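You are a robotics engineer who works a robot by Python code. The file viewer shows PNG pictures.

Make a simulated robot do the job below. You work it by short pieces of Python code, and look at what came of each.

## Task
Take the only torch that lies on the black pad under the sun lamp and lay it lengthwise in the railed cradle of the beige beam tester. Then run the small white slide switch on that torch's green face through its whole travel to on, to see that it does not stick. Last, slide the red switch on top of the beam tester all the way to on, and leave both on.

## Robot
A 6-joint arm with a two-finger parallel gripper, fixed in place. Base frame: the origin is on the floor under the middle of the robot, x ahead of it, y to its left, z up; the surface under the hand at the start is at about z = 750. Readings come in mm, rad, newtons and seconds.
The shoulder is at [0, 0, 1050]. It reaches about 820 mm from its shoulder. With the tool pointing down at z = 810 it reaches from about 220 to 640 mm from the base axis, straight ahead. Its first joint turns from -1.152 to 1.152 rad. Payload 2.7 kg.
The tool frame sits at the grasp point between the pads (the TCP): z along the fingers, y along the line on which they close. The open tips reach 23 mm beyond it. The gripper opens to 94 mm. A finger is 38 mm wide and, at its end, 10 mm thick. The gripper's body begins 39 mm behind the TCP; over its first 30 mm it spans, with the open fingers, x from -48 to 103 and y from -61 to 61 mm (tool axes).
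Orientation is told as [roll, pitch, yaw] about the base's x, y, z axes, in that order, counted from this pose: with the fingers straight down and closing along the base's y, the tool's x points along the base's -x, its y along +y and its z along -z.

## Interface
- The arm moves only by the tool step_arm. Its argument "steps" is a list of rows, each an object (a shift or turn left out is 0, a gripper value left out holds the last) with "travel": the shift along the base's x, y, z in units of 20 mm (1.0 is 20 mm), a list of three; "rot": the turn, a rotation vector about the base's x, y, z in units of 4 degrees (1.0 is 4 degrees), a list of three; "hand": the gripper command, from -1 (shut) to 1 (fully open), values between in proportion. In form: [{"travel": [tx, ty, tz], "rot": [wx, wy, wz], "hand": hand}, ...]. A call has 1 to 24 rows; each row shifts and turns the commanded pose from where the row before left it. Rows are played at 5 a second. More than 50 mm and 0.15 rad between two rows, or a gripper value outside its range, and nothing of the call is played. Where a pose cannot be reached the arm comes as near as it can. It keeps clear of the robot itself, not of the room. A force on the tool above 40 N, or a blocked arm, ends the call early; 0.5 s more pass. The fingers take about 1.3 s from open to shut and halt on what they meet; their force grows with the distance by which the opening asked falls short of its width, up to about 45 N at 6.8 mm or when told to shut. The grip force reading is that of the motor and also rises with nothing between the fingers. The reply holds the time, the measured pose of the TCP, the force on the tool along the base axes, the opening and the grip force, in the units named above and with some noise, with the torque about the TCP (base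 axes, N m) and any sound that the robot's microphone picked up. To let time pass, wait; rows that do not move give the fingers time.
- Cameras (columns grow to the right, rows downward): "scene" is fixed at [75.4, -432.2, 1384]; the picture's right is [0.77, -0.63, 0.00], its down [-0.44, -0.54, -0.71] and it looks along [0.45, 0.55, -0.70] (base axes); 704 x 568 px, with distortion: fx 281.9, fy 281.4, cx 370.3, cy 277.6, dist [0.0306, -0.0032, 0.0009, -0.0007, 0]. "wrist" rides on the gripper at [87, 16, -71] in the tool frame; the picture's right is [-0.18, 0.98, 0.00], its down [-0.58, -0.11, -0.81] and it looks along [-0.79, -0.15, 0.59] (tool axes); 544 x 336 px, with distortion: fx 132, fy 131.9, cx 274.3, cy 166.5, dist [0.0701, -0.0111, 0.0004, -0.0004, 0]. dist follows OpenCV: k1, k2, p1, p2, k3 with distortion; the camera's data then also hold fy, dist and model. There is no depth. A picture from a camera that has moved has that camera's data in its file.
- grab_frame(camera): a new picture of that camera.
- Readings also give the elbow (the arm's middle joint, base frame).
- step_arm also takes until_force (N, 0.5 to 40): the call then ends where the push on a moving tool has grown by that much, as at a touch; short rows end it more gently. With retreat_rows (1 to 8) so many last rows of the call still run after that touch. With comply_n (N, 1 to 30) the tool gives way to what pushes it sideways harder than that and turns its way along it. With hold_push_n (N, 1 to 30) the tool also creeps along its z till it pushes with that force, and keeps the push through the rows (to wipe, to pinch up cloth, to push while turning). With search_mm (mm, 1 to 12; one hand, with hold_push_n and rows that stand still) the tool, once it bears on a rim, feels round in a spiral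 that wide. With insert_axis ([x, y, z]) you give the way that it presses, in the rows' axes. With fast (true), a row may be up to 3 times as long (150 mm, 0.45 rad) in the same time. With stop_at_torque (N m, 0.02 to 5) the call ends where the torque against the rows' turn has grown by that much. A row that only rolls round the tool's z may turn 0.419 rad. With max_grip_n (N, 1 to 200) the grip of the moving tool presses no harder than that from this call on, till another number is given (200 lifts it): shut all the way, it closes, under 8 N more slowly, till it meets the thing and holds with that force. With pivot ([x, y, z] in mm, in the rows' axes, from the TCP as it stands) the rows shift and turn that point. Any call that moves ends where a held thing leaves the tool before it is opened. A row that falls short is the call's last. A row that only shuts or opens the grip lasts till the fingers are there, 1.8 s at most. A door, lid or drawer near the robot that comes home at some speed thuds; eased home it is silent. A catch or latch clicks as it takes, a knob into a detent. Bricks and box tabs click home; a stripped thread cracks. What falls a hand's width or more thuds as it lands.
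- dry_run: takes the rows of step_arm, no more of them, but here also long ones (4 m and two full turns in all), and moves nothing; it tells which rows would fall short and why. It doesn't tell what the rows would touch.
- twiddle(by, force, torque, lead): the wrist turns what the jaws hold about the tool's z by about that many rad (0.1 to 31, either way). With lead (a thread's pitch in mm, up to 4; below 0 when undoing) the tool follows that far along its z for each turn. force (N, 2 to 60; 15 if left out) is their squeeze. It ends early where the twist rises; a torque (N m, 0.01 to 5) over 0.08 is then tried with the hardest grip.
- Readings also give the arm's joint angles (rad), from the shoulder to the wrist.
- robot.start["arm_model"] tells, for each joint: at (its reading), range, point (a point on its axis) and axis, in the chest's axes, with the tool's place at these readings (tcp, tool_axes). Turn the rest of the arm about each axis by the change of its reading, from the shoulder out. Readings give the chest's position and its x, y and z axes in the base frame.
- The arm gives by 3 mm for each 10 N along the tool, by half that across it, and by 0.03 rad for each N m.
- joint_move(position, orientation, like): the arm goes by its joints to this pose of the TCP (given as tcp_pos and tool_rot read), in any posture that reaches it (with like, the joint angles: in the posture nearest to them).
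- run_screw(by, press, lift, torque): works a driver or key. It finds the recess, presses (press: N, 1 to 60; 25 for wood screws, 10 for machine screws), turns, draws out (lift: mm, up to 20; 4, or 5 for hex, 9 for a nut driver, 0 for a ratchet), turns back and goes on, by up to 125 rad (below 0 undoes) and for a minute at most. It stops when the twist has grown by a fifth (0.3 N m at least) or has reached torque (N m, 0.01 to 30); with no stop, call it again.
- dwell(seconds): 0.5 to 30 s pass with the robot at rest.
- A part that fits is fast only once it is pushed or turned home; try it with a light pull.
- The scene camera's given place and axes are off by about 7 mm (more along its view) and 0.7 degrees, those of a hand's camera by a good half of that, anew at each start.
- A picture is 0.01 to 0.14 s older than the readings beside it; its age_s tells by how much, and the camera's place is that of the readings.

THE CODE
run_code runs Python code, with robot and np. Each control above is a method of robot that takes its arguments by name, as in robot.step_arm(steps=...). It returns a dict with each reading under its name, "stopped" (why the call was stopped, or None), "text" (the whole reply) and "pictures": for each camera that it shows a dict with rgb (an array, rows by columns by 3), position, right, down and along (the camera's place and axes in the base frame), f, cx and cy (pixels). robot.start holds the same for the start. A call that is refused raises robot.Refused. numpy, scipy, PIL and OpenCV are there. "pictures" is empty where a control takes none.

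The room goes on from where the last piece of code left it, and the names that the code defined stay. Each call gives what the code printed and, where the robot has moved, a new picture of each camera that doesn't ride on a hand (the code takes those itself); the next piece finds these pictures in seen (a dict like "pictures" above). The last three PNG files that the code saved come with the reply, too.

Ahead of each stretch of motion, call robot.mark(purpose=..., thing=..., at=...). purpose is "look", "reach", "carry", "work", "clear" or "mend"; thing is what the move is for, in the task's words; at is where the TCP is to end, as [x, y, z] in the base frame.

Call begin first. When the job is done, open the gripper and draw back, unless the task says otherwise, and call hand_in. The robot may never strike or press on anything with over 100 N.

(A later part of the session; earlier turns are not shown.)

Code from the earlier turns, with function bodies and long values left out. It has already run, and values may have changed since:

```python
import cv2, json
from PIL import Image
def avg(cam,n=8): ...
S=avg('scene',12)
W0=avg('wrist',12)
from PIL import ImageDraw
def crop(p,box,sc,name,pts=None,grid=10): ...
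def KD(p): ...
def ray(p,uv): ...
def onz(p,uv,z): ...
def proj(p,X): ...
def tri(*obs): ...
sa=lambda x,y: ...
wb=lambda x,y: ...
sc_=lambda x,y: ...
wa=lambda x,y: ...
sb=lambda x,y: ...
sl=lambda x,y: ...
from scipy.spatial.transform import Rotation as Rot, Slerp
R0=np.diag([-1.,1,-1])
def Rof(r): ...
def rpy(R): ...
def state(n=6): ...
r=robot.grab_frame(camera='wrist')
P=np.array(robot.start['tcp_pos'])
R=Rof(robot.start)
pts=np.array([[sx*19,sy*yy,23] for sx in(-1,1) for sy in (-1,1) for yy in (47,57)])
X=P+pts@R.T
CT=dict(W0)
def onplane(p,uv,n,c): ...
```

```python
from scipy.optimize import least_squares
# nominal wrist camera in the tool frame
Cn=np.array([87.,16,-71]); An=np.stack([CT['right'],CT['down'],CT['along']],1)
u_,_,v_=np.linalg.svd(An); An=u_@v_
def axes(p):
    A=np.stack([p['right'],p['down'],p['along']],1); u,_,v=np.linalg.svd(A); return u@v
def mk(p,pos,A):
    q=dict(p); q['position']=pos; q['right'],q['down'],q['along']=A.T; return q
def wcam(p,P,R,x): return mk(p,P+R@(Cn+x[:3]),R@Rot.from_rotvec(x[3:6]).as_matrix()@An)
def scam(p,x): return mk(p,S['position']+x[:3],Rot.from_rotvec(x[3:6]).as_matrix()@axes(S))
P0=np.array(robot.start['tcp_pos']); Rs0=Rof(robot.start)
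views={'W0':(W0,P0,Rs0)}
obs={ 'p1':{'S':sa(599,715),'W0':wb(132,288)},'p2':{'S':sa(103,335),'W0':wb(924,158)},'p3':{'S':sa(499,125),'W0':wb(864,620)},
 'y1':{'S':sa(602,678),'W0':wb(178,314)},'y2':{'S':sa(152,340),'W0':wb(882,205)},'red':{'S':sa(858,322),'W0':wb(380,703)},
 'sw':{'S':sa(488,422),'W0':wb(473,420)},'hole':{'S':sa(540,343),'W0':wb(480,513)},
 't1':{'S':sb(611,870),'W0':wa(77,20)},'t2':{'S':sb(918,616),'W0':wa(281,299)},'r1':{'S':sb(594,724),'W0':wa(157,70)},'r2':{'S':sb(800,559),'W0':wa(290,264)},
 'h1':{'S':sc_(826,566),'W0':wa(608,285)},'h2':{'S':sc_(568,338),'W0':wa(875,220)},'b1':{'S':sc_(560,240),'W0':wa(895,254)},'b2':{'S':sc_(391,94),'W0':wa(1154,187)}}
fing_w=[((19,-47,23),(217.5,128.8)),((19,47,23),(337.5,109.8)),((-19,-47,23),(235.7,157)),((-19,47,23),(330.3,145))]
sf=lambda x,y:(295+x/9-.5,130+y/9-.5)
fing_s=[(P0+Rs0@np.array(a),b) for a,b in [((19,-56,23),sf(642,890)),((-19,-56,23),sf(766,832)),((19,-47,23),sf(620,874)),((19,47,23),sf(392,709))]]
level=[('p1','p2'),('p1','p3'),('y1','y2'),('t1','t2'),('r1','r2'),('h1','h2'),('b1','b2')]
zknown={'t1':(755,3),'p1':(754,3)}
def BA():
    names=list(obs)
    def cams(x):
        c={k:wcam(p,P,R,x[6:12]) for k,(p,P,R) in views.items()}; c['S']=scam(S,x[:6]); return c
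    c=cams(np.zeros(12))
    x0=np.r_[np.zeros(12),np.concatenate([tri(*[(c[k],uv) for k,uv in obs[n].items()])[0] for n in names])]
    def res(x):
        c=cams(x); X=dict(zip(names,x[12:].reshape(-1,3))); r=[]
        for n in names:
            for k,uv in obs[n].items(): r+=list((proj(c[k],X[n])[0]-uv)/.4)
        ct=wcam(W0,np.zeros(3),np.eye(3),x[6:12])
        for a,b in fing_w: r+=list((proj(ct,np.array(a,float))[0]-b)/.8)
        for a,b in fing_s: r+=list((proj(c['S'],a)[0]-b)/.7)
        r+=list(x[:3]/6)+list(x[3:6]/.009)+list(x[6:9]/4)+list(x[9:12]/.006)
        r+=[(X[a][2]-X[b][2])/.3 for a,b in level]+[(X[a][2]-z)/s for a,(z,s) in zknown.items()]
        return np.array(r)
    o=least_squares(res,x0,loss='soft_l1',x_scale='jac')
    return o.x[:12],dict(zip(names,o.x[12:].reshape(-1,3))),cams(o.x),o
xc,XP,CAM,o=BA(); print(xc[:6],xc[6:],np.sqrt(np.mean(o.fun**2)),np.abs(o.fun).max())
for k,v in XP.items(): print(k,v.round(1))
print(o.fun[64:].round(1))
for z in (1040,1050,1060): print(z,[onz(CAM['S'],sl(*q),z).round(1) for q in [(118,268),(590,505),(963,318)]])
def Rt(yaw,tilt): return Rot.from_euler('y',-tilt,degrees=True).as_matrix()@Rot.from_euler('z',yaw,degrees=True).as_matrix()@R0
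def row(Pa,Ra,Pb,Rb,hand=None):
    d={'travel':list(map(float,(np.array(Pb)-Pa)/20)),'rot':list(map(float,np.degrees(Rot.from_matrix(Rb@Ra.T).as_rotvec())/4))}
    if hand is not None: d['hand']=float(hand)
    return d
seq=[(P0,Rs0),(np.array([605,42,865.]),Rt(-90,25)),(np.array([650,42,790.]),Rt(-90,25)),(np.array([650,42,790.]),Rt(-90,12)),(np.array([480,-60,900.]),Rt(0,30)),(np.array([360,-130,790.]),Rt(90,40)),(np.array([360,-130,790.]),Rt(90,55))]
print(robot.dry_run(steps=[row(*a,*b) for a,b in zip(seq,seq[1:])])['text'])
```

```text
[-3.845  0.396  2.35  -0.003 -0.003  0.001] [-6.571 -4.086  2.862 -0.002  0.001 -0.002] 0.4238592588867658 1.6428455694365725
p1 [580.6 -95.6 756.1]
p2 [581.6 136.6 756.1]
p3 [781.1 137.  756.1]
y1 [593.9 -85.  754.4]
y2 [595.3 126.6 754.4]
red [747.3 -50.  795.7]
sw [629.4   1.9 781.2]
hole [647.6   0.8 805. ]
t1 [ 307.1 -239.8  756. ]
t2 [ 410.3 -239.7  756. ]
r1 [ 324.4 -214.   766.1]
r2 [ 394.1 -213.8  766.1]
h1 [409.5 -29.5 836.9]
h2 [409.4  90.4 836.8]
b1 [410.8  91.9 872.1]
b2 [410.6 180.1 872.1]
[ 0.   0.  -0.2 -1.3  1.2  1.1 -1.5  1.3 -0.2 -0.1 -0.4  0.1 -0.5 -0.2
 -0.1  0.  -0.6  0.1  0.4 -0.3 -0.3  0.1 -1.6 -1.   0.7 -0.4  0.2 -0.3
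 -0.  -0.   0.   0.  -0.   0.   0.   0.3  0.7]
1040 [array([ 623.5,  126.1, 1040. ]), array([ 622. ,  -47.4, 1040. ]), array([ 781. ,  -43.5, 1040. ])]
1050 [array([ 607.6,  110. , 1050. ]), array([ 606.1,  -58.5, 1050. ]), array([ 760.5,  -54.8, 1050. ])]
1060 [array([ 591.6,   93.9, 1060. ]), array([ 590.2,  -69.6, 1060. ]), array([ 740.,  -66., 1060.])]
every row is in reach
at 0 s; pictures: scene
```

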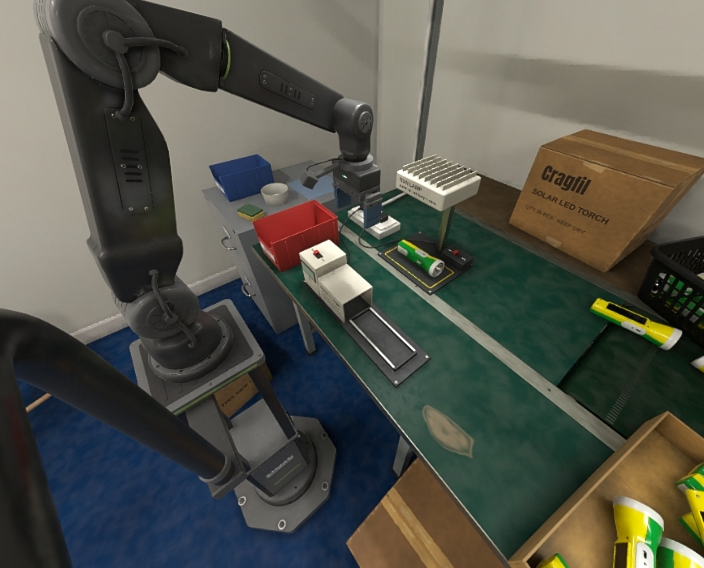

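```python
def bez(pts,t):
    pts=[np.array(p,float) for p in pts]
    while len(pts)>1: pts=[a+(b-a)*t for a,b in zip(pts,pts[1:])]
    return pts[0]
def ease(n,a=.3):
    t=(np.arange(n)+.5)/n; v=np.minimum(1,np.minimum(t,1-t)/a); v=np.sin(v*np.pi/2); return np.r_[0,np.cumsum(v)/v.sum()]
hw=lambda w:2*w/94-1
def rows(poses,hands=None):
    out=[row(*a,*b,hand=None if hands is None else hands[i]) for i,(a,b) in enumerate(zip(poses,poses[1:]))]
    print('rows',len(out),'max mm',round(max(np.linalg.norm(r['travel'])*20 for r in out),1),'max rad',round(max(np.radians(np.linalg.norm(r['rot'])*4) for r in out),3))
    return out
def slerp(Ra,Rb,t): return Rot.from_rotvec(Rot.from_matrix(Rb@Ra.T).as_rotvec()*t).as_matrix()@Ra
Pg=np.array([610,42,858.])
ts=ease(17)
poses=[(bez([P0,(470,30,915),Pg],t),slerp(Rs0,Rt(-90,25),t)) for t in ts]
def lampdist(X): return np.linalg.norm(np.maximum(0,np.maximum(np.array([600,-65,998])-X,X-np.array([775,125,1065]))),axis=-1)
body=np.array([[x,y,z] for x in(-48,0,103) for y in(-61,61) for z in(-39,-100)])
print([ (int(lampdist(P+body@R.T).min()),int(lampdist(P-172*R[:,2])-50)) for P,R in poses])
robot.mark(purpose='reach',thing='the torch on the black pad under the sun lamp',at=[646,42,783])
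r=robot.step_arm(steps=rows(poses,[hw(70)]*17)); print(r['text'])
Pc,Rc=poses[-1]
W1=avg('wrist',10); S1=avg('scene',8)
print(W1['position'])
crop(W1,(0,0,544,336),2,'a.png',grid=20)
crop(W1,(190,0,350,150),7,'b.png')
```

```text
[(156, 212), (153, 209), (144, 201), (131, 188), (115, 173), (100, 157), (84, 141), (68, 126), (53, 111), (39, 98), (33, 85), (27, 72), (15, 60), (3, 46), (10, 33), (17, 22), (22, 15), (23, 12)]
rows 17 max mm 23.0 max rad 0.121
clock: 3.9
tcp_pos: [611.4, 42.8, 858.0]
tool_rot: [0.429, 0.0, -1.573]
contact_force: [1.0, -0.3, 0.2]
ft_torque: [-0.03, 0.02, 0.01]
gripper_width: 70.0
finger_force: 0.2
joint angles: [-0.168, 0.974, 0.0, 1.353, -0.187, 0.398, 1.897]
elbow: [277.5, 45.3, 1206.8]
joints allow a turn about the tool's z of: [1.047, -4.887]
chest position: [-0.3, -0.8, 1051.2]
chest axes: [[1.0, 0.0, 0.0], [0.0, 1.0, 0.0], [0.0, 0.0, 1.0]]
[596.8 129.8 929.8]
at 4 s; pictures: scene, a.png, b.png
```

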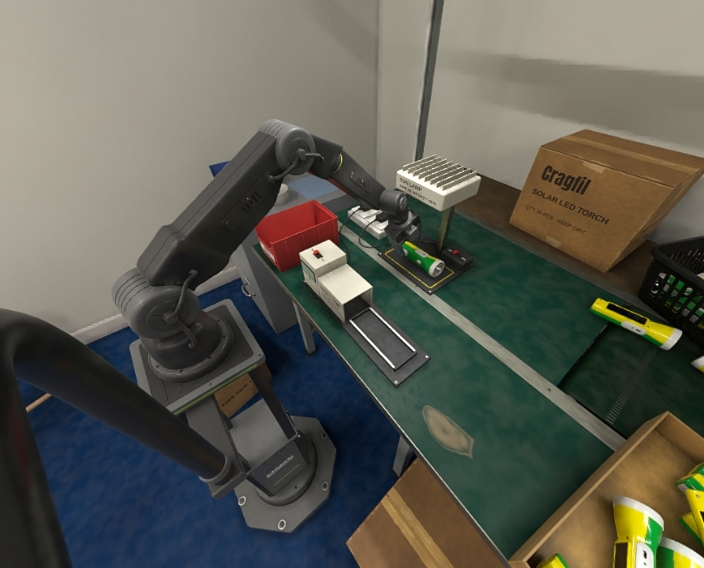

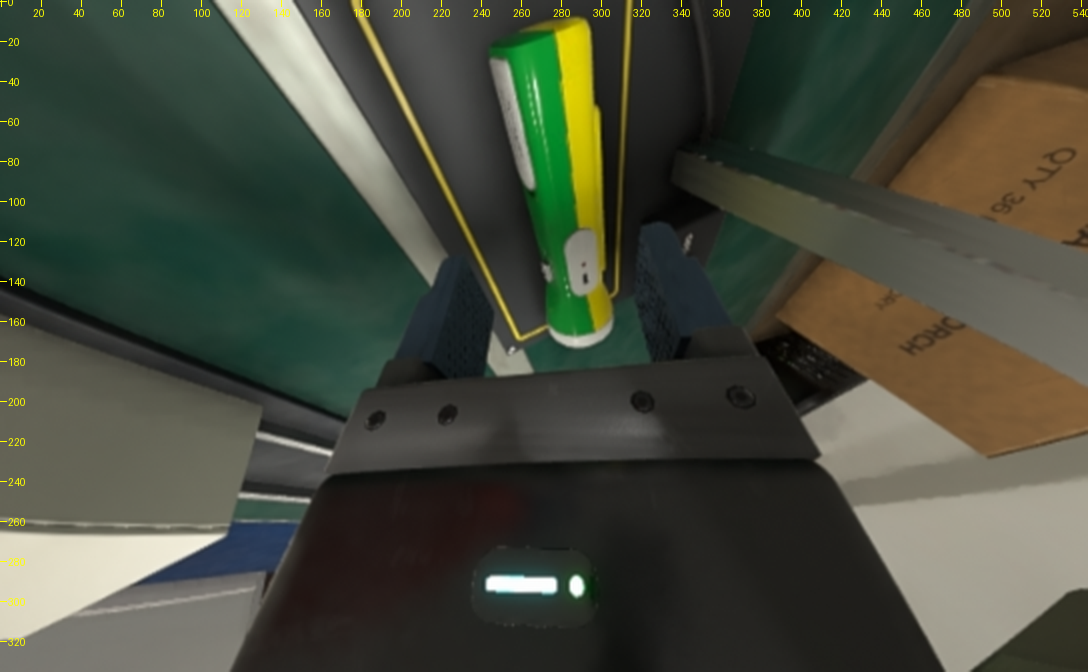

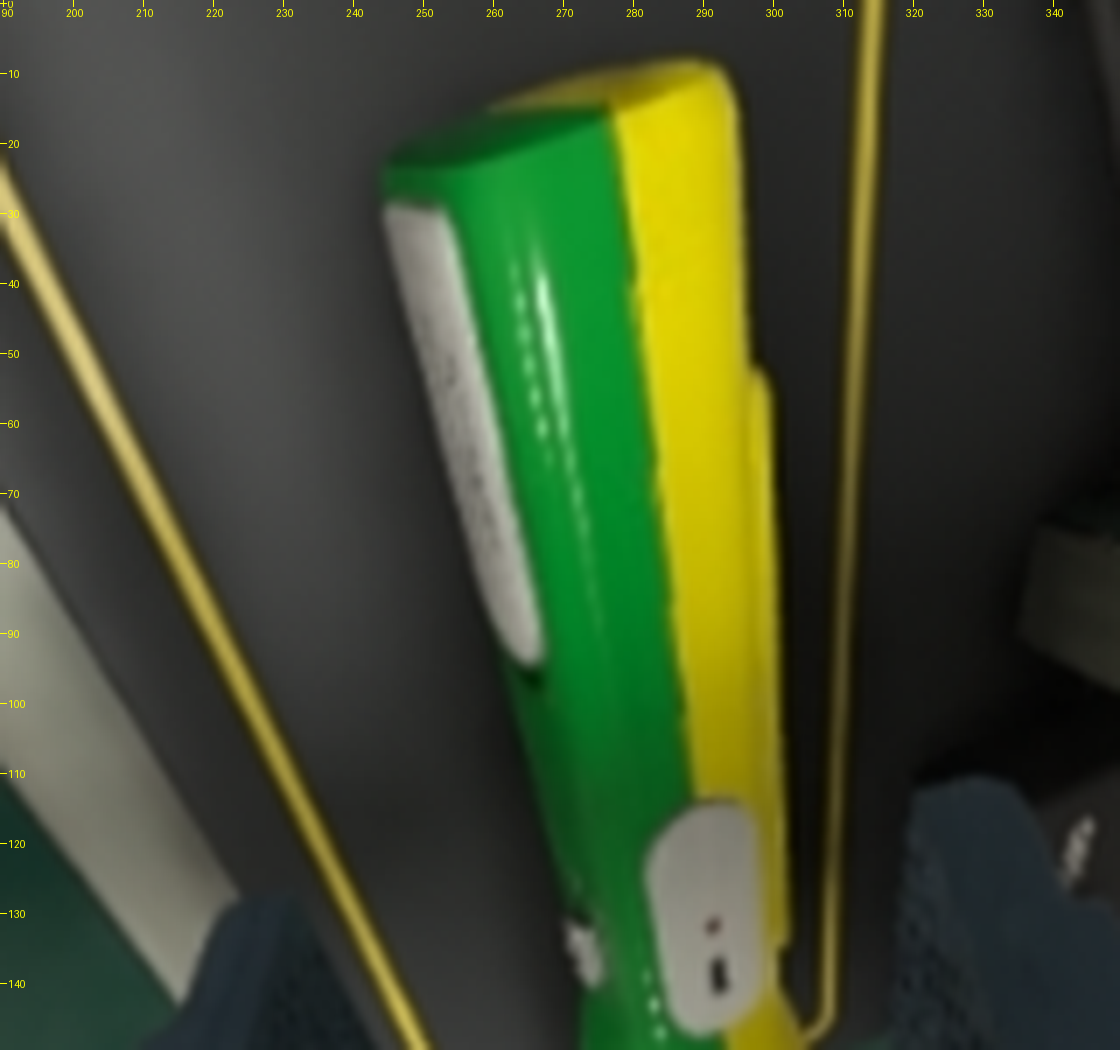

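```python
def pose_from_cam(p):
    R=axes(p)@An.T; return p['position']-R@Cn,R
print(pose_from_cam(W0)[0],pose_from_cam(W1)[0],rpy(pose_from_cam(W1)[1]))
r1=r
print(Rof(r).T@(W1['position']-np.array(r['tcp_pos'])))
crop(W1,(235,100,325,190),11,'a.png')
crop(W1,(235,0,310,65),13,'b.png')
crop(W1,(90,190,180,280),10,'c.png')
```

```text
[ 402.129   19.942 1064.381] [611.714  42.886 858.46 ] [ 0.431  0.002 -1.573]
[ 86.968  16.415 -71.446]
at 4 s; pictures: a.png, b.png, c.png
```

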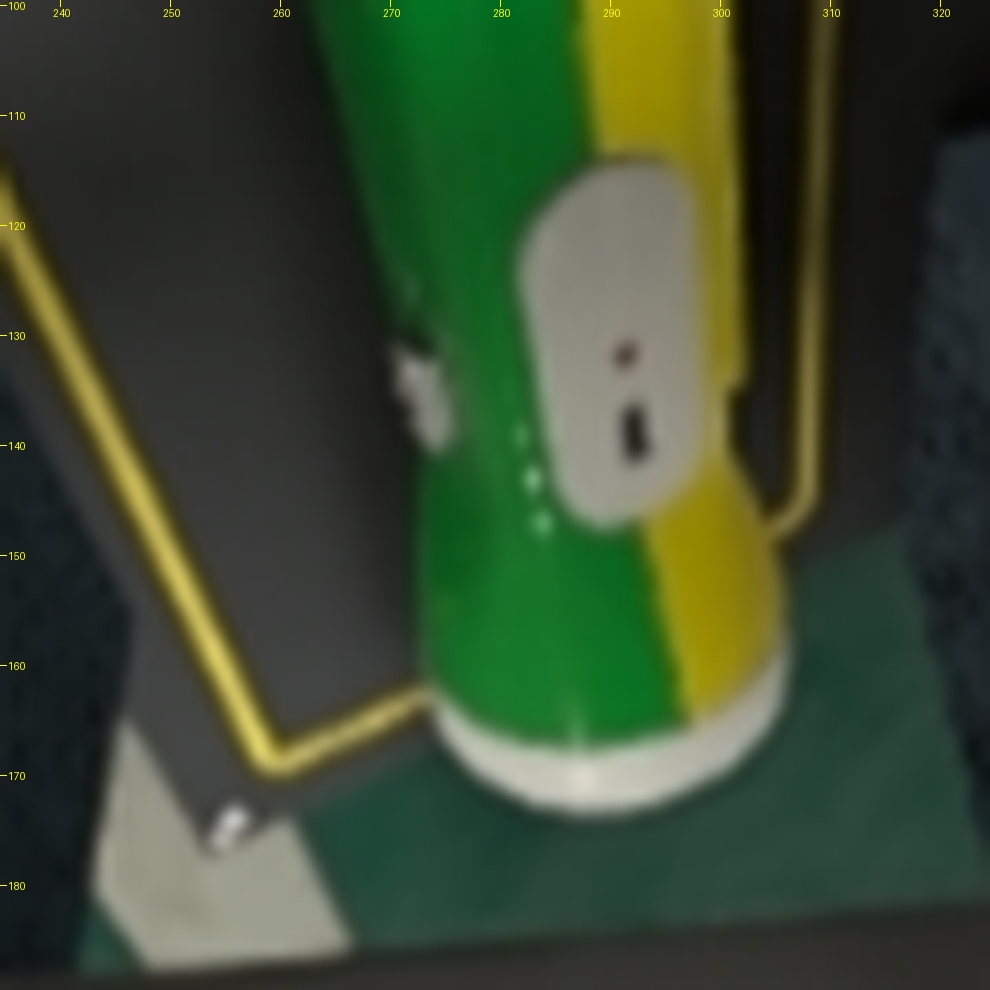

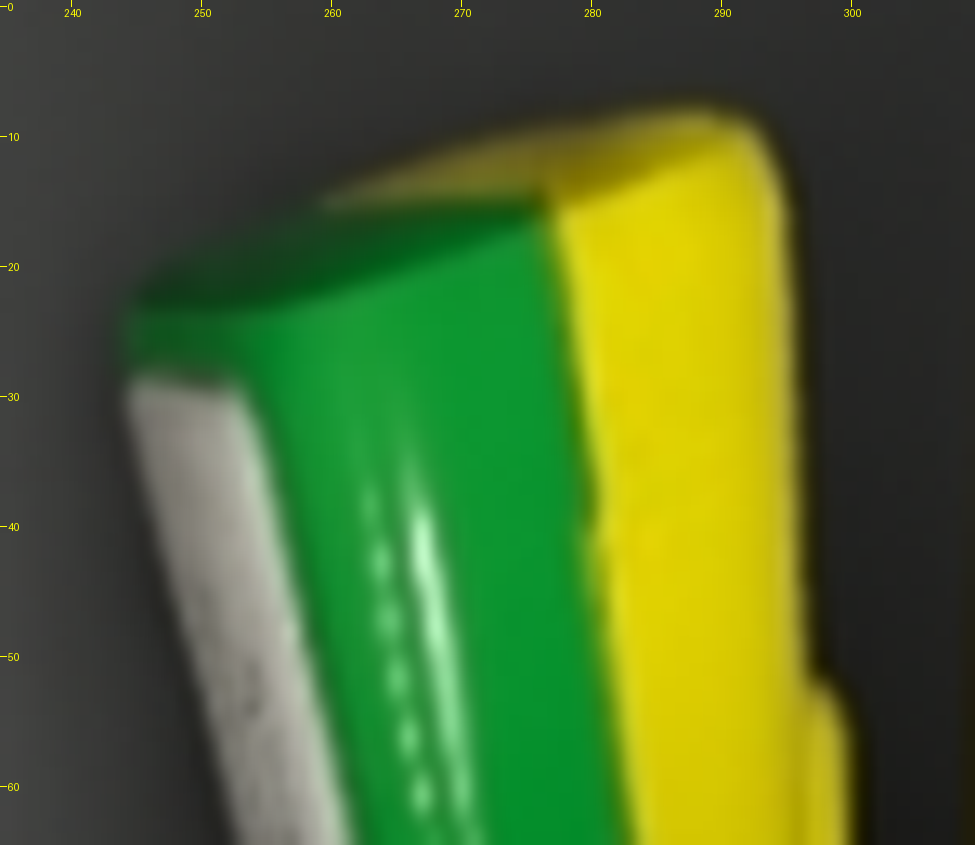

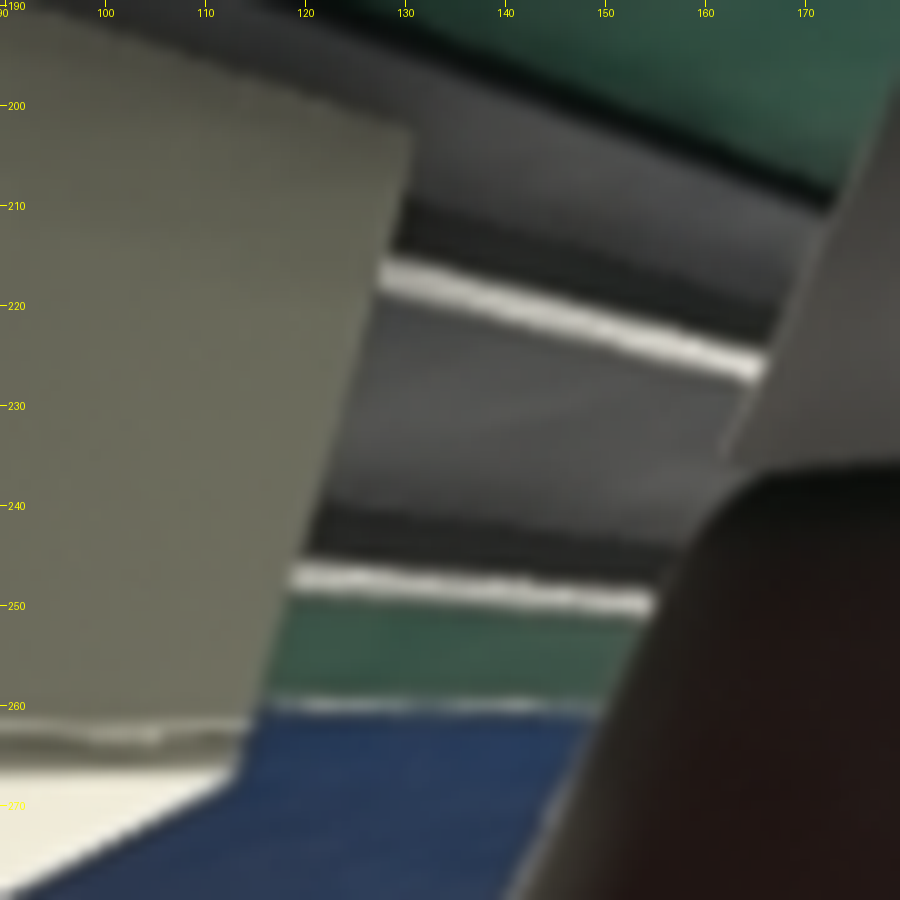

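```python
views['W0']=(W0,np.array([401.2,18.2,1064.1]),slerp(Rs0,pose_from_cam(W0)[1],.5))
def addview(n,p,r):
    Pq,Rq=pose_from_cam(p); views[n]=(p,(Pq+np.array(r['tcp_pos']))/2,slerp(Rof(r),Rq,.5))
addview('W1',W1,r1)
w1a=lambda x,y:(235+x/11-.5,100+y/11-.5); w1b=lambda x,y:(235+x/13-.5,y/13-.5); w1c=lambda x,y:(90+x/10-.5,190+y/10-.5)
obs['p1']['W1']=w1a(228,828); obs['y1']['W1']=w1a(270,768); obs['hole']['W1']=w1a(635,435); obs['sw']['W1']=w1a(420,398); obs['h1']['W1']=w1c(252,722)
obs['y3']={'S':sa(838,524),'W1':w1a(806,514),'W0':wb(262,556)}
obs['seamtail']={'S':sa(317,206),'W0':wb(822,456),'W1':w1b(557,212)}
obs['seamhead']={'S':sa(668,402),'W0':wb(328,556),'W1':w1a(690,728)}
level.append(('y1','y3'))
fing_w+=[((19,-35,23),(231,127)),((19,35,23),(319.6,112.5)),((-19,-35,23),(246.5,155))]
def BA():
    names=list(obs); nv=len(views); n0=12+6*nv
    def cams(x):
        c={k:wcam(p,P+x[12+6*i:15+6*i],Rot.from_rotvec(x[15+6*i:18+6*i]).as_matrix()@R,x[6:12]) for i,(k,(p,P,R)) in enumerate(views.items())}; c['S']=scam(S,x[:6]); return c
    c=cams(np.zeros(n0))
    x0=np.r_[np.zeros(n0),np.concatenate([tri(*[(c[k],uv) for k,uv in obs[n].items()])[0] for n in names])]
    def res(x):
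        c=cams(x); X=dict(zip(names,x[n0:].reshape(-1,3))); r=[]
        for n in names:
            for k,uv in obs[n].items(): r+=list((proj(c[k],X[n])[0]-uv)/.4)
        ct=wcam(W0,np.zeros(3),np.eye(3),x[6:12])
        for a,b in fing_w: r+=list((proj(ct,np.array(a,float))[0]-b)/.8)
        for a,b in fing_s: r+=list((proj(c['S'],a)[0]-b)/.7)
        r+=list(x[:3]/6)+list(x[3:6]/.009)+list(x[6:9]/4)+list(x[9:12]/.006)
        r+=list(x[12:n0]/np.tile([.7,.7,.7,.002,.002,.002],nv))
        r+=[(X[a][2]-X[b][2])/.3 for a,b in level]+[(X[a][2]-z)/s for a,(z,s) in zknown.items()]
        return np.array(r)
    o=least_squares(res,x0,loss='soft_l1',x_scale='jac')
    return o.x[:n0],dict(zip(names,o.x[n0:].reshape(-1,3))),cams(o.x),o
fing_s=[(a+np.array([1,1.2,0]),b) for a,b in fing_s]
xc,XP,CAM,o=BA(); print(xc.reshape(-1,6),np.sqrt(np.mean(o.fun**2)),np.abs(o.fun).max())
for k,v in XP.items(): print(k,v.round(1))
C=CAM['W1']
print('hood foot',onplane(C,w1c(413,130),(1,0,0),XP['h1'][0]))
print('rail far top',onplane(C,w1c(570,322),(1,0,0),XP['r2'][0]),'foot',onplane(C,w1c(600,248),(1,0,0),XP['r2'][0]+3))
print('rail near top',onplane(C,w1c(470,590),(1,0,0),XP['r1'][0]),'foot',onplane(C,w1c(500,524),(1,0,0),XP['r1'][0]+3))
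print('seam bottom',onz(C,w1b(320,207),XP['y1'][2]))
```

```text
[[-4.34   0.775  2.939 -0.005 -0.006  0.002]
 [-6.285 -3.043  3.121  0.005 -0.002 -0.001]
 [-0.177  0.62   0.05   0.001 -0.    -0.001]
 [-0.029 -0.055 -0.038  0.     0.001  0.001]] 0.5079284273333361 2.1949799434156603
p1 [581.8 -96.1 757.7]
p2 [582.2 135.8 757.7]
p3 [781.8 136.4 757.7]
y1 [593.9 -85.7 757.2]
y2 [595.3 125.4 757.2]
red [748.8 -50.1 797.4]
sw [631.5   1.3 782.9]
hole [650.6   1.2 805.2]
t1 [ 308.5 -240.6  756.7]
t2 [ 412.  -240.5  756.7]
r1 [ 325.9 -214.7  766.6]
r2 [ 395.7 -214.5  766.6]
h1 [412.3 -28.1 833.7]
h2 [411.9  91.8 833.7]
b1 [412.5  93.  870.9]
b2 [412.3 181.1 870.9]
y3 [706.4 -86.8 757.2]
seamtail [651.9 106.5 797.6]
seamhead [650.8 -49.  813.8]
hood foot [412.275 -26.773 758.959]
rail far top [395.737 -69.649 768.046] foot [398.737 -69.327 756.66 ]
rail near top [ 325.869 -128.606  768.206] foot [ 328.869 -128.659  757.886]
seam bottom [652.919 105.007 757.183]
at 4 s; pictures: none, as the robot has not moved
```

```python
import matplotlib; matplotlib.use('Agg')
```

```text
Traceback (most recent call last):
  File "code11", line 2, in <module>
    import matplotlib; matplotlib.use('Agg')
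    ^^^^^^^^^^^^^^^^^
ModuleNotFoundError: No module named 'matplotlib'
at 4 s; pictures: none, as the robot has not moved
```

```python
def rect(p,o,u,v,ur,vr,sc,name=None,step=10):
    us=np.arange(ur[0],ur[1],1/sc); vs=np.arange(vr[1],vr[0],-1/sc)
    U,V=np.meshgrid(us,vs); X=np.array(o,float)+U[...,None]*np.array(u,float)+V[...,None]*np.array(v,float)
    Xc=X-p['position']; x=Xc@p['right']/(Xc@p['along']); y=Xc@p['down']/(Xc@p['along']); k1,k2,p1,p2,_=p['dist']; r2=x*x+y*y; f=1+k1*r2+k2*r2*r2
    mx=(x*f+2*p1*x*y+p2*(r2+2*x*x))*p['f']+p['cx']; my=(y*f+p1*(r2+2*y*y)+2*p2*x*y)*p['fy']+p['cy']
    bad=(Xc@p['along']<=0)|(r2>6); mx[bad]=-10
    im=Image.fromarray(cv2.remap(p['rgb'],mx.astype(np.float32),my.astype(np.float32),cv2.INTER_CUBIC)); d=ImageDraw.Draw(im)
    for a in np.arange(np.ceil(ur[0]/step)*step,ur[1],step):
        d.text(((a-ur[0])*sc-8,2),str(int(a)),fill=(255,0,255))
        for b in np.arange(np.ceil(vr[0]/step)*step,vr[1],step):
            x,y=(a-ur[0])*sc,(vr[1]-b)*sc; d.line([(x-2,y),(x+2,y)],fill=(255,0,255)); d.line([(x,y-2),(x,y+2)],fill=(255,0,255))
    for b in np.arange(np.ceil(vr[0]/step)*step,vr[1],step): d.text((2,(vr[1]-b)*sc-5),str(int(b)),fill=(255,0,255))
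    if name: im.save(name)
    return im
rect(CAM['W1'],(0,106.5-1.5/40*797.6,0),(1,0,0),(0,1.5/40,1),(620,685),(745,810),12,'a.png',5)
im1=rect(CAM['W1'],(633,0,0),(0,-1,0),(0,0,1),(-120,70),(750,820),6)
im2=rect(CAM['S'],(633,0,0),(0,-1,0),(0,0,1),(-120,70),(750,820),6)
im3=rect(CAM['W0'],(633,0,0),(0,-1,0),(0,0,1),(-120,70),(750,820),6)
Image.fromarray(np.vstack([im1,im2,im3])).save('b.png')
rect(CAM['W1'],(0,0,783),(0,-1,0),(1,0,0),(-120,70),(610,695),6,'c.png')
```

```text
at 4 s; pictures: a.png, b.png, c.png
```

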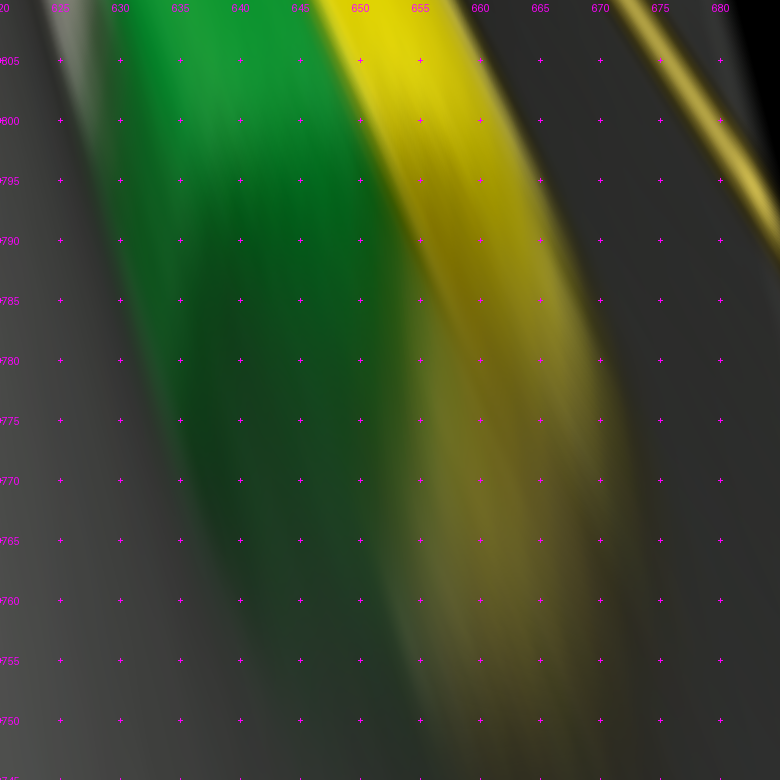

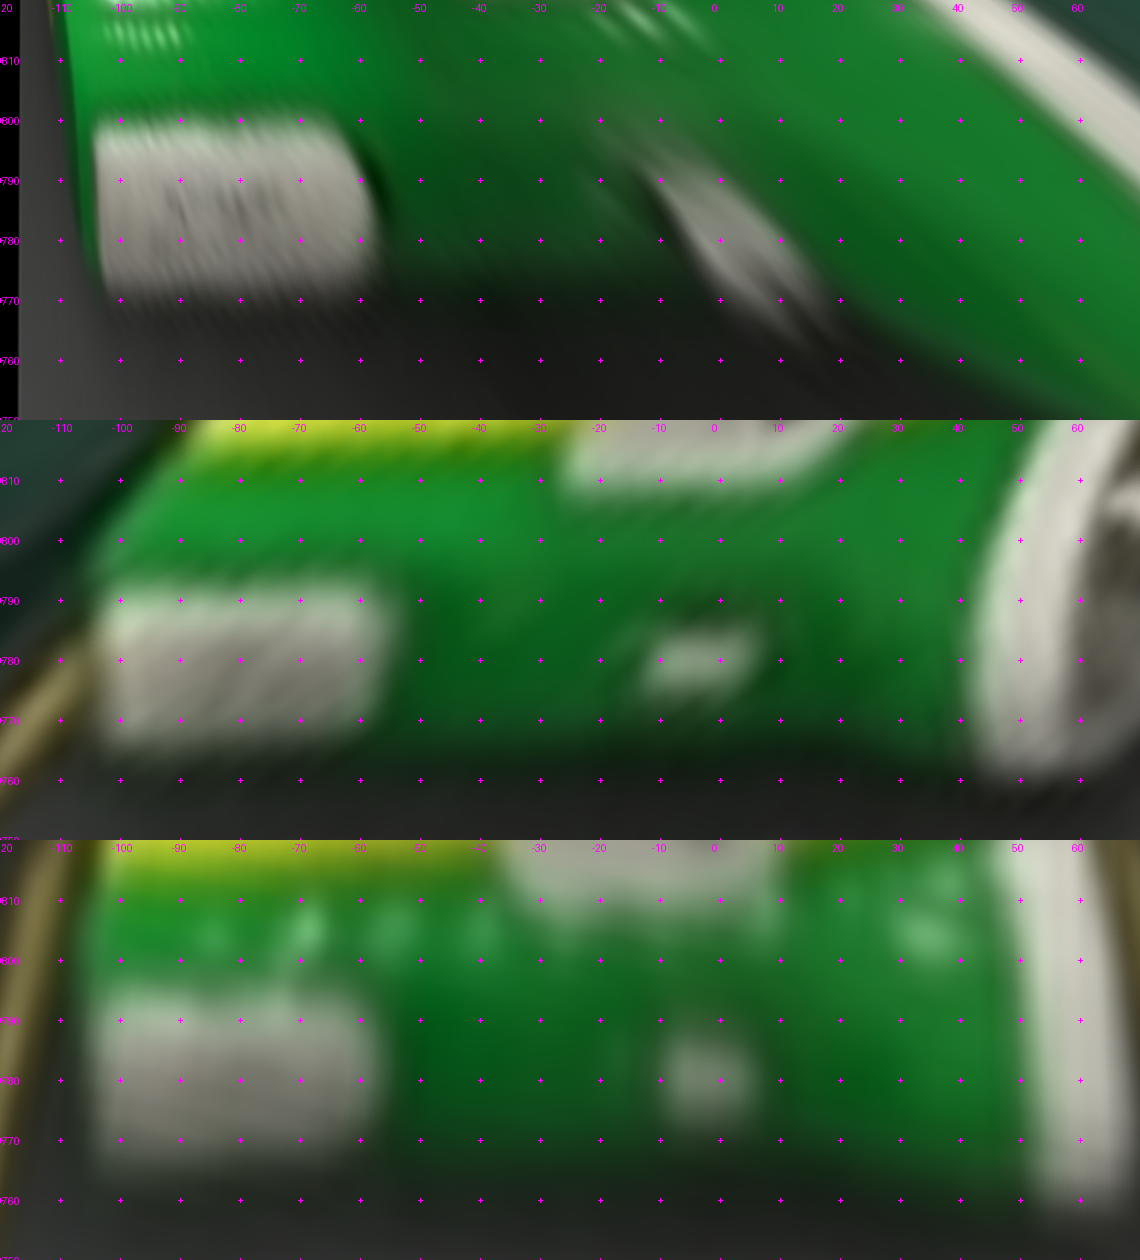

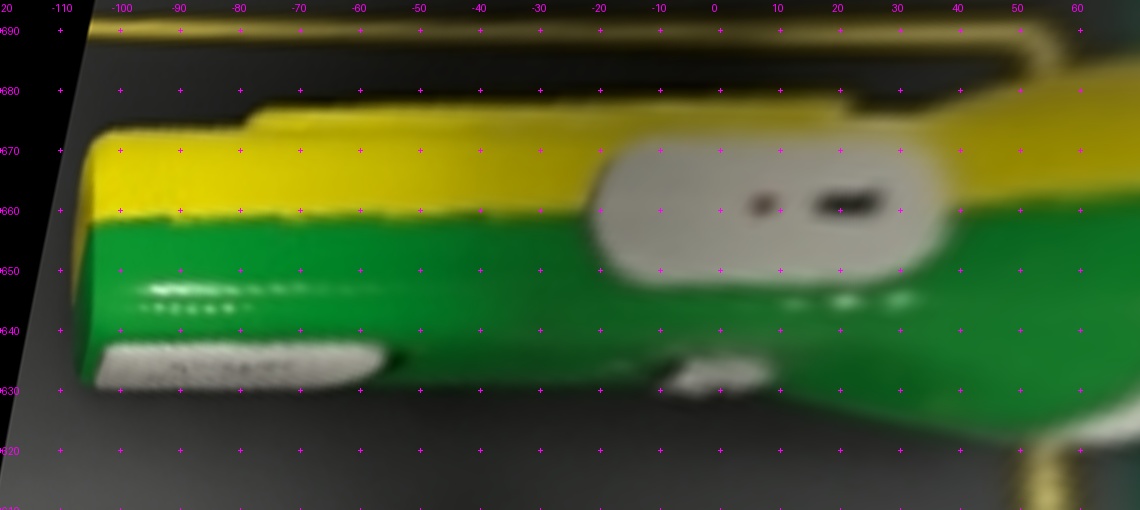

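```python
AM=robot.start['arm_model']; CH=np.array([0,0,1050.])
def fk(q):
    Rr=np.eye(3);t=np.zeros(3);J=[]
    for i in range(7):
        a=np.array(AM['axis'][i]);p=np.array(AM['point'][i]); J.append(Rr@p+t+CH)
        if not a.any(): continue
        Q=Rot.from_rotvec(a/np.linalg.norm(a)*(q[i]-AM['at'][i])).as_matrix()
        t=t+Rr@(p-Q@p);Rr=Rr@Q
    return Rr@np.array(AM['tcp'])+t+CH,Rr@np.array(AM['tool_axes']).T,np.array(J)
def ik(P,R,q0):
    def f(q):
        a,b,_=fk(q); return np.r_[a-P,200*Rot.from_matrix(b@R.T).as_rotvec(),1e-3*(q-q0)]
    return least_squares(f,np.array(q0,float)).x
q=np.array(r1['joint angles']); print(fk(q)[0],rpy(fk(q)[1]),fk(robot.start['joint angles'])[0])
for th in (25,28,30):
    R=Rt(-90,th); P=np.array([651.8,38,781])+R[:,1]*2+R[:,2]*(6-23); qq=ik(P,R,q); print(th,P,qq,fk(qq)[2][5])
for th in (0,20,30,40,45,55):
    R=Rt(90,th); P=np.array([366,-135,785])+R[:,2]*(6-23); qq=ik(P,R,[.4,.6,0,2.2,0.5,-.5,-2]); print(th,P,qq,fk(qq)[2][5]); qq=ik(P,R,[.4,.6,0,2.2,-1.5,.5,0]);print('   ',qq)
```

```text
[610.756  42.58  857.532] [ 0.429 -0.002 -1.572] [ 400.8     18.145 1063.515]
25 [646.428  38.    797.252] [-0.15   1.207  0.     1.085 -0.154  0.422  1.848] [573.783  37.948 953.159]
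28 [645.585  38.    796.949] [-0.151  1.187  0.     1.154 -0.223  0.324  1.916] [564.881  37.95  948.84 ]
30 [645.032  38.    796.722] [-0.151  1.175  0.     1.202 -0.3    0.257  1.992] [559.078  37.952 945.705]
0 [ 366. -135.  802.] [ 0.228  0.767 -0.     1.995  0.     0.379 -1.799] [ 365.981 -134.996  974.   ]
    [ 0.478  0.767 -0.     1.996 -3.142 -0.379  1.093]
20 [ 360.186 -135.     800.975] [ 0.29   0.719  0.     2.28  -0.473 -0.216 -1.38 ] [ 301.35  -134.989  962.599]
    [ 0.29   0.719 -0.     2.28  -0.473 -0.216 -1.38 ]
30 [ 357.5   -135.     799.722] [ 0.31   0.746 -0.     2.341 -0.342 -0.472 -1.534] [ 271.49  -134.992  948.673]
    [ 0.565  0.758 -0.     2.164 -4.017  0.356  1.912]
40 [ 355.073 -135.     798.023] [ 0.338  0.804 -0.     2.394 -0.318 -0.751 -1.598] [ 244.503 -134.993  929.774]
    [ 0.338  0.804  0.     2.394 -0.318 -0.751 -1.598]
45 [ 353.979 -135.     797.021] [ 0.354  0.844 -0.     2.412 -0.32  -0.893 -1.621] [ 232.347 -134.994  918.633]
    [ 0.354  0.844  0.     2.412 -0.32  -0.893 -1.621]
55 [ 352.074 -135.     794.751] [ 0.385  0.943 -0.     2.427 -0.34  -1.174 -1.663] [ 211.171 -134.994  893.394]
    [ 0.385  0.943  0.     2.427 -0.34  -1.174 -1.663]
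at 4 s; pictures: none, as the robot has not moved
```

```python
Rg=Rt(-90,28); Pg=np.array([651.8,38,781])+Rg[:,1]*2+Rg[:,2]*(6-23)
Pm,Rm=views['W1'][1:]
ts=ease(10)
poses=[(bez([Pm,Pg-Rg[:,2]*45,Pg-Rg[:,2]*25,Pg],t),slerp(Rm,Rg,min(1,t*2))) for t in ts]
r=robot.step_arm(steps=rows(poses,[hw(54)]*10),until_force=6); print(r['text'])
r2=r; W2=avg('wrist',10); addview('W2',W2,r2); print(Pg,views['W2'][1],fk(r['joint angles'])[0])
crop(W2,(150,0,420,200),4,'a.png',grid=20)
```

```text
rows 10 max mm 8.8 max rad 0.015
clock: 7.4
tcp_pos: [645.2, 37.7, 795.6]
tool_rot: [0.494, -0.004, -1.569]
contact_force: [0.1, -0.8, 0.3]
ft_torque: [0.01, 0.03, 0.03]
gripper_width: 53.8
finger_force: 0.2
joint angles: [-0.15, 1.187, 0.0, 1.159, -0.236, 0.316, 1.925]
elbow: [304.9, 44.9, 1145.4]
joints allow a turn about the tool's z of: [1.047, -4.887]
chest position: [-0.3, -0.8, 1051.2]
chest axes: [[1.0, 0.0, 0.0], [0.0, 1.0, 0.0], [0.0, 0.0, 1.0]]
[645.585  38.    796.949] [645.809  38.17  796.495] [645.649  37.147 796.377]
at 7 s; pictures: scene, a.png
```

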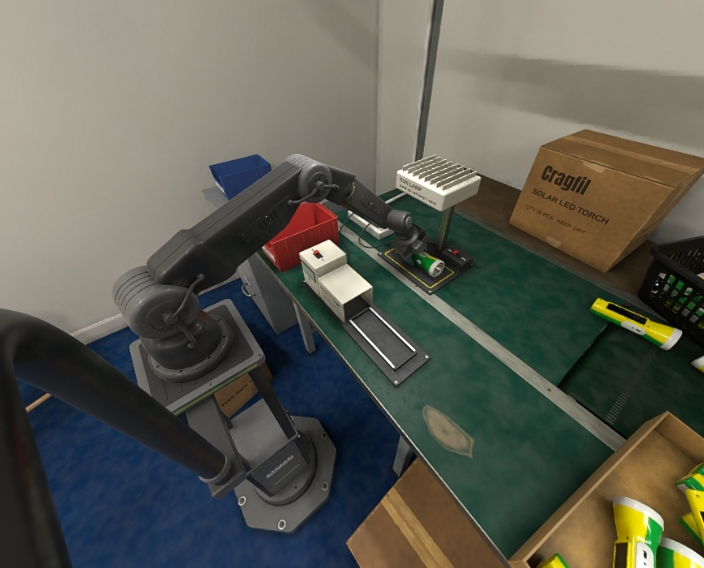

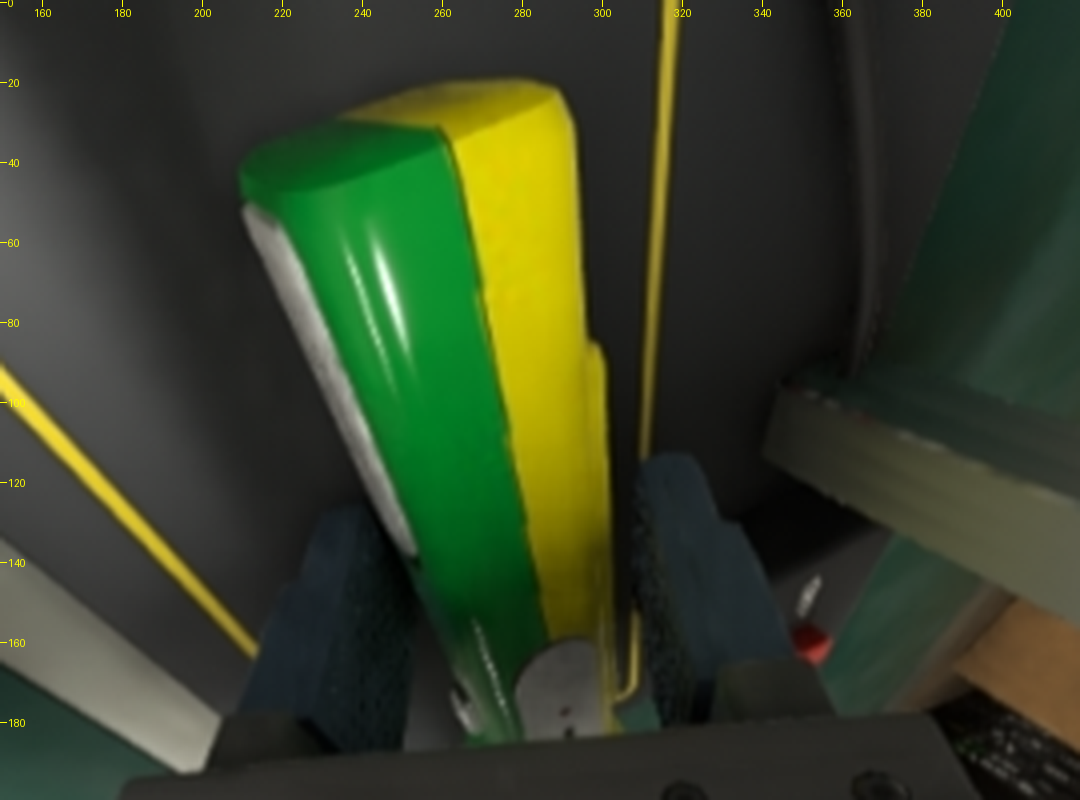

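```python
w2=lambda x,y:(150+x/4-.5,y/4-.5)
obs['seamtail']['W2']=w2(448,140); obs['y3']['W2']=w2(631,691)
obs['led']={'W1':w1a(626,355),'W2':w2(566,712)}
obs['panel']={'W1':w1b(828,682),'W2':w2(597,343)}
obs['seambot']={'W1':w1b(320,207),'W2':w2(336,120)}
obs['red']['W2']=w2(812,643)
xc,XP,CAM,o=BA(); print(xc.reshape(-1,6),np.sqrt(np.mean(o.fun**2)),np.abs(o.fun).max())
for k in ('y1','seamtail','seambot','seamhead','panel','led','sw','r1','r2'): print(k,XP[k].round(1))
rect(CAM['W2'],(0,XP['seamtail'][1]-2/40*797.6,0),(1,0,0),(0,2/40,1),(620,685),(745,810),12,'a.png',5)
```

```text
[[-4.085  0.319  2.457 -0.005 -0.007  0.004]
 [-6.302 -3.115  3.213  0.005 -0.002 -0.002]
 [-0.159  0.838  0.082  0.001 -0.    -0.   ]
 [-0.041  0.212 -0.107 -0.     0.001  0.001]
 [ 0.016 -0.419  0.023  0.     0.    -0.001]] 0.5024426894746257 1.9363523768180357
y1 [594.1 -85.3 757.4]
seamtail [651.3 106.8 798.2]
seambot [650.8 105.8 763.1]
seamhead [650.8 -48.4 814. ]
panel [668.1  83.3 796. ]
led [651.5  12.5 804.2]
sw [631.5   1.8 783.3]
r1 [ 326.4 -214.5  766.4]
r2 [ 396.3 -214.3  766.4]
at 7 s; pictures: a.png
```

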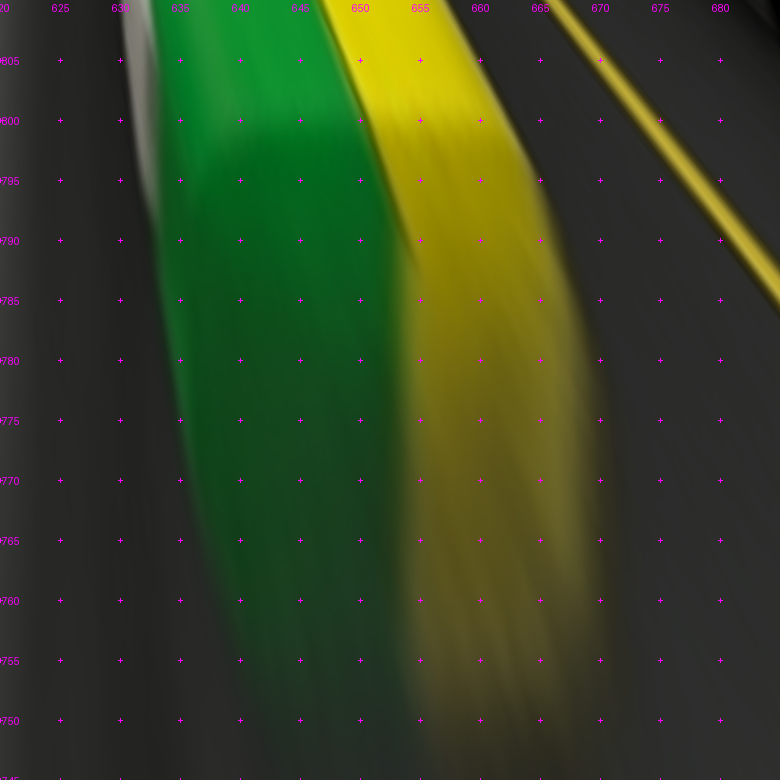

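```python
r=robot.step_arm(steps=[{'hand':-1}],max_grip_n=24); print(r['text'])
r3=r; W3=avg('wrist',8)
crop(W3,(150,0,420,200),4,'a.png',grid=20)
```

```text
clock: 8.6
tcp_pos: [645.2, 38.0, 795.2]
tool_rot: [0.493, -0.002, -1.569]
contact_force: [-0.9, -0.9, -0.7]
mean force: [-0.09, 0.07, 0.12]
ft_torque: [-0.02, 0.0, -0.03]
gripper_width: 44.7
finger_force: 21.1
joint angles: [-0.152, 1.189, 0.0, 1.157, -0.237, 0.318, 1.927]
elbow: [304.4, 44.6, 1143.3]
joints allow a turn about the tool's z of: [1.047, -4.887]
chest position: [-0.3, -0.8, 1051.2]
chest axes: [[1.0, 0.0, 0.0], [0.0, 1.0, 0.0], [0.0, 0.0, 1.0]]
at 9 s; pictures: scene, a.png
```

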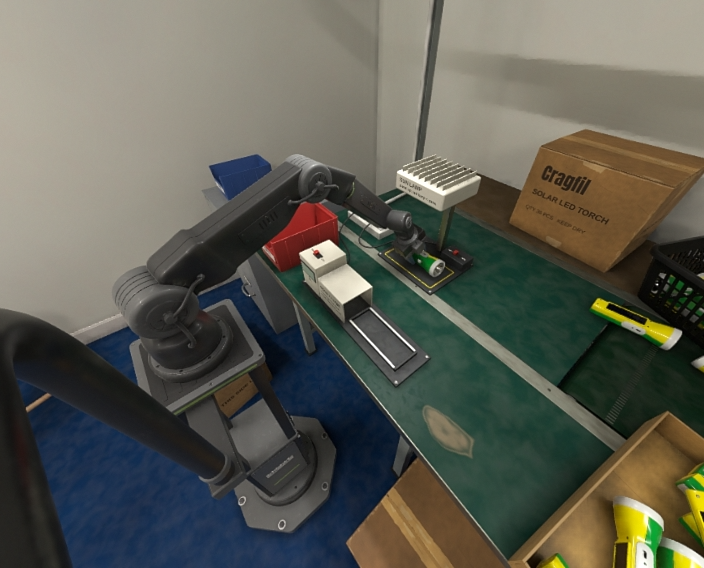

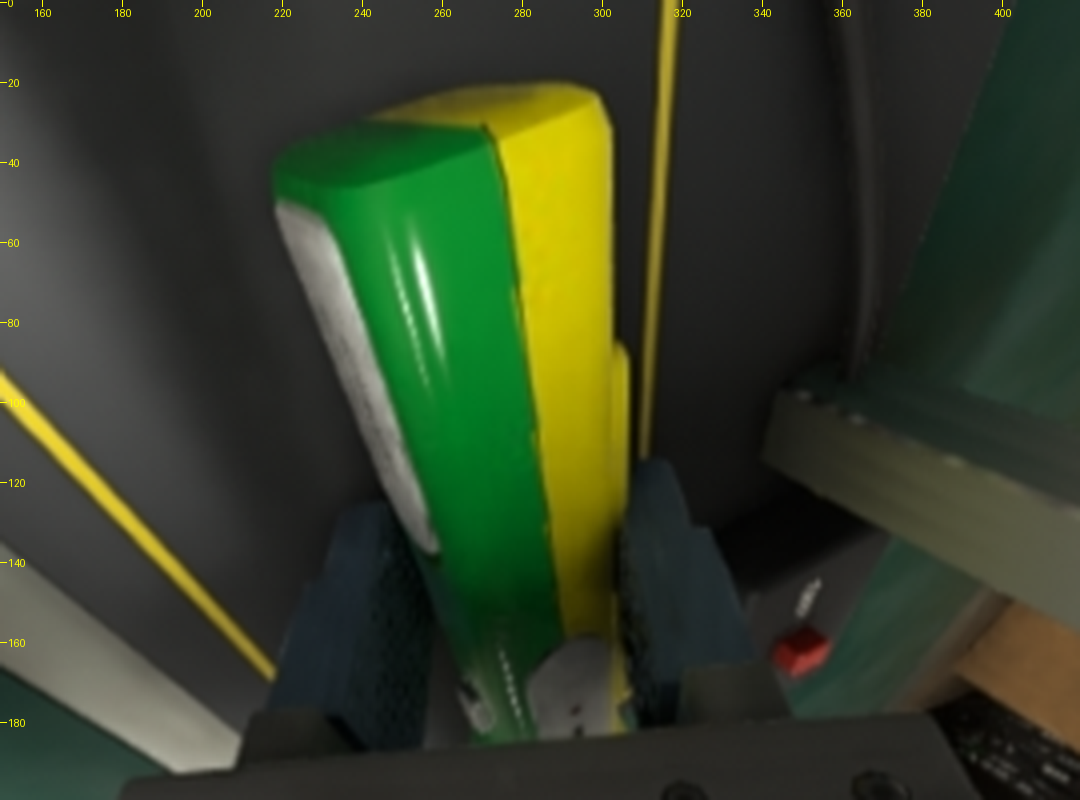

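```python
Cs=CAM['S']
im1=rect(Cs,(0,0,766.5),(0,1,0),(-1,0,0),(-250,-10),(-420,-300),4.5)
im2=rect(CAM['W0'],(0,0,766.5),(0,1,0),(-1,0,0),(-250,-10),(-420,-300),4.5)
Image.fromarray(np.vstack([im1,im2])).save('a.png')
addview('W3',W3,r3); P3,R3=views['W3'][1:]; del views['W3']
CT=wcam(W3,np.zeros(3),np.eye(3),xc[6:12]); C3=wcam(W3,P3,R3,xc[6:12])
# torch frame: origin on axis at y=38, ex=green normal, ey=toward head, ez=port side
O_t=np.array([651.2,38,782.]); ey=np.array([-.003,-1,.048]); ey/=np.linalg.norm(ey); ex=np.array([-1,0.003,0]); ez=np.cross(ex,ey); A_t=np.stack([ex,ey,ez],1)
TP={k:A_t.T@(XP[k]-O_t) for k in ('seamtail','seambot','seamhead','panel','led','sw','hole')}; print(TP)
def tpose(cam,ob,O,A):
    f=lambda x:np.concatenate([proj(cam,O+x[:3]+Rot.from_rotvec(x[3:]).as_matrix()@A@TP[k])[0]-uv for k,uv in ob.items()]+[x[:3]/20,x[3:]/.5])
    o=least_squares(f,np.zeros(6)); print('delta',o.x[:3],np.degrees(o.x[3:]),'res',np.abs(o.fun).max().round(2)); return O+o.x[:3],Rot.from_rotvec(o.x[3:]).as_matrix()@A
tpose(CAM['W2'],{'seamtail':w2(448,140),'seambot':w2(336,120),'led':w2(566,712),'panel':w2(597,343),'sw':w2(463,712)},O_t,A_t)
O3,A3=tpose(C3,{'seamtail':w2(497,140),'seambot':w2(367,120),'led':w2(576,709),'panel':w2(620,343),'sw':w2(478,705)},O_t,A_t)
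Oh,Ah=R3.T@(O3-P3),R3.T@A3; print(Oh,Ah)
qa=ik(P3,R3,r3['joint angles'])
Pb=np.array([535,0,880.]);Rb=Rt(-70,20); qb=ik(Pb,Rb,qa)
Pp=np.array([356,-146,850.]);Rp=Rt(90,38); qp=ik(Pp,Rp,[.34,.8,0,2.39,-.3,-.75,-1.6]); print(qa,qb,qp)
for t in np.linspace(0,1,11):
    P,R,J=fk(qb+(qp-qb)*t); print(P.round(),'head',(P+R@(Oh+Ah@[0,100,0])).round(),'tail',(P+R@(Oh+Ah@[0,-69,0])).round(),'cam',(P+R@Cn).round(),'wrist',J[5].round())
```

```text
{'seamtail': array([  0.132, -67.989,  19.51 ]), 'seambot': array([  0.569, -68.619, -15.649]), 'seamhead': array([ 0.093, 87.833, 27.868]), 'panel': array([-16.765, -44.636,  16.167]), 'led': array([-0.368, 26.553, 20.902]), 'sw': array([19.6  , 36.285, -0.475]), 'hole': array([ 0.539, 37.346, 21.699])}
delta [ 0.169 -0.005 -0.014] [-0.022 -0.17   0.145] res 0.15
delta [ 3.561 -0.316 -0.571] [ 0.449  0.661 -0.509] res 1.12
[-0.774  0.983 17.178] [[ 0.014 -0.999  0.039]
 [-0.876  0.006  0.483]
 [-0.483 -0.041 -0.875]]
[-0.152  1.189 -0.     1.156 -0.23   0.318  1.921] [-0.102  0.758  0.     1.675 -0.098  0.363  1.409] [ 0.375  0.598  0.     2.436 -0.435 -0.565 -1.497]
[535.   0. 880.] head [573. -94. 880.] tail [520.  64. 853.] cam [497.  87. 942.] wrist [ 476.   -0. 1042.]
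[524. -26. 873.] head [ 585. -107.  885.] tail [495.  29. 839.] cam [462.  55. 924.] wrist [ 460.  -23. 1033.]
[511. -50. 867.] head [ 589. -110.  889.] tail [470.  -8. 826.] cam [429.  18. 907.] wrist [ 442.  -45. 1025.]
[495. -71. 862.] head [ 586. -107.  892.] tail [447. -46. 816.] cam [398. -22. 892.] wrist [ 422.  -65. 1017.]
[479. -90. 857.] head [574. -98. 892.] tail [428. -84. 808.] cam [371. -63. 881.] wrist [ 400.  -83. 1010.]
[ 460. -106.  854.] head [553. -86. 889.] tail [ 411. -119.  804.] cam [ 349. -104.  873.] wrist [ 377.  -99. 1004.]
[ 441. -120.  851.] head [525. -73. 883.] tail [ 398. -151.  804.] cam [ 331. -142.  869.] wrist [ 353. -113.  999.]
[ 420. -130.  849.] head [490. -61. 875.] tail [ 388. -177.  806.] cam [ 319. -176.  870.] wrist [ 328. -125.  994.]
[ 399. -138.  848.] head [450. -52. 864.] tail [ 380. -197.  813.] cam [ 310. -203.  875.] wrist [ 303. -134.  990.]
[ 378. -143.  848.] head [407. -46. 852.] tail [ 374. -209.  822.] cam [ 304. -222.  884.] wrist [ 277. -141.  988.]
[ 356. -146.  850.] head [363. -45. 839.] tail [ 368. -214.  834.] cam [ 300. -233.  896.] wrist [ 250. -146.  986.]
at 9 s; pictures: a.png
```

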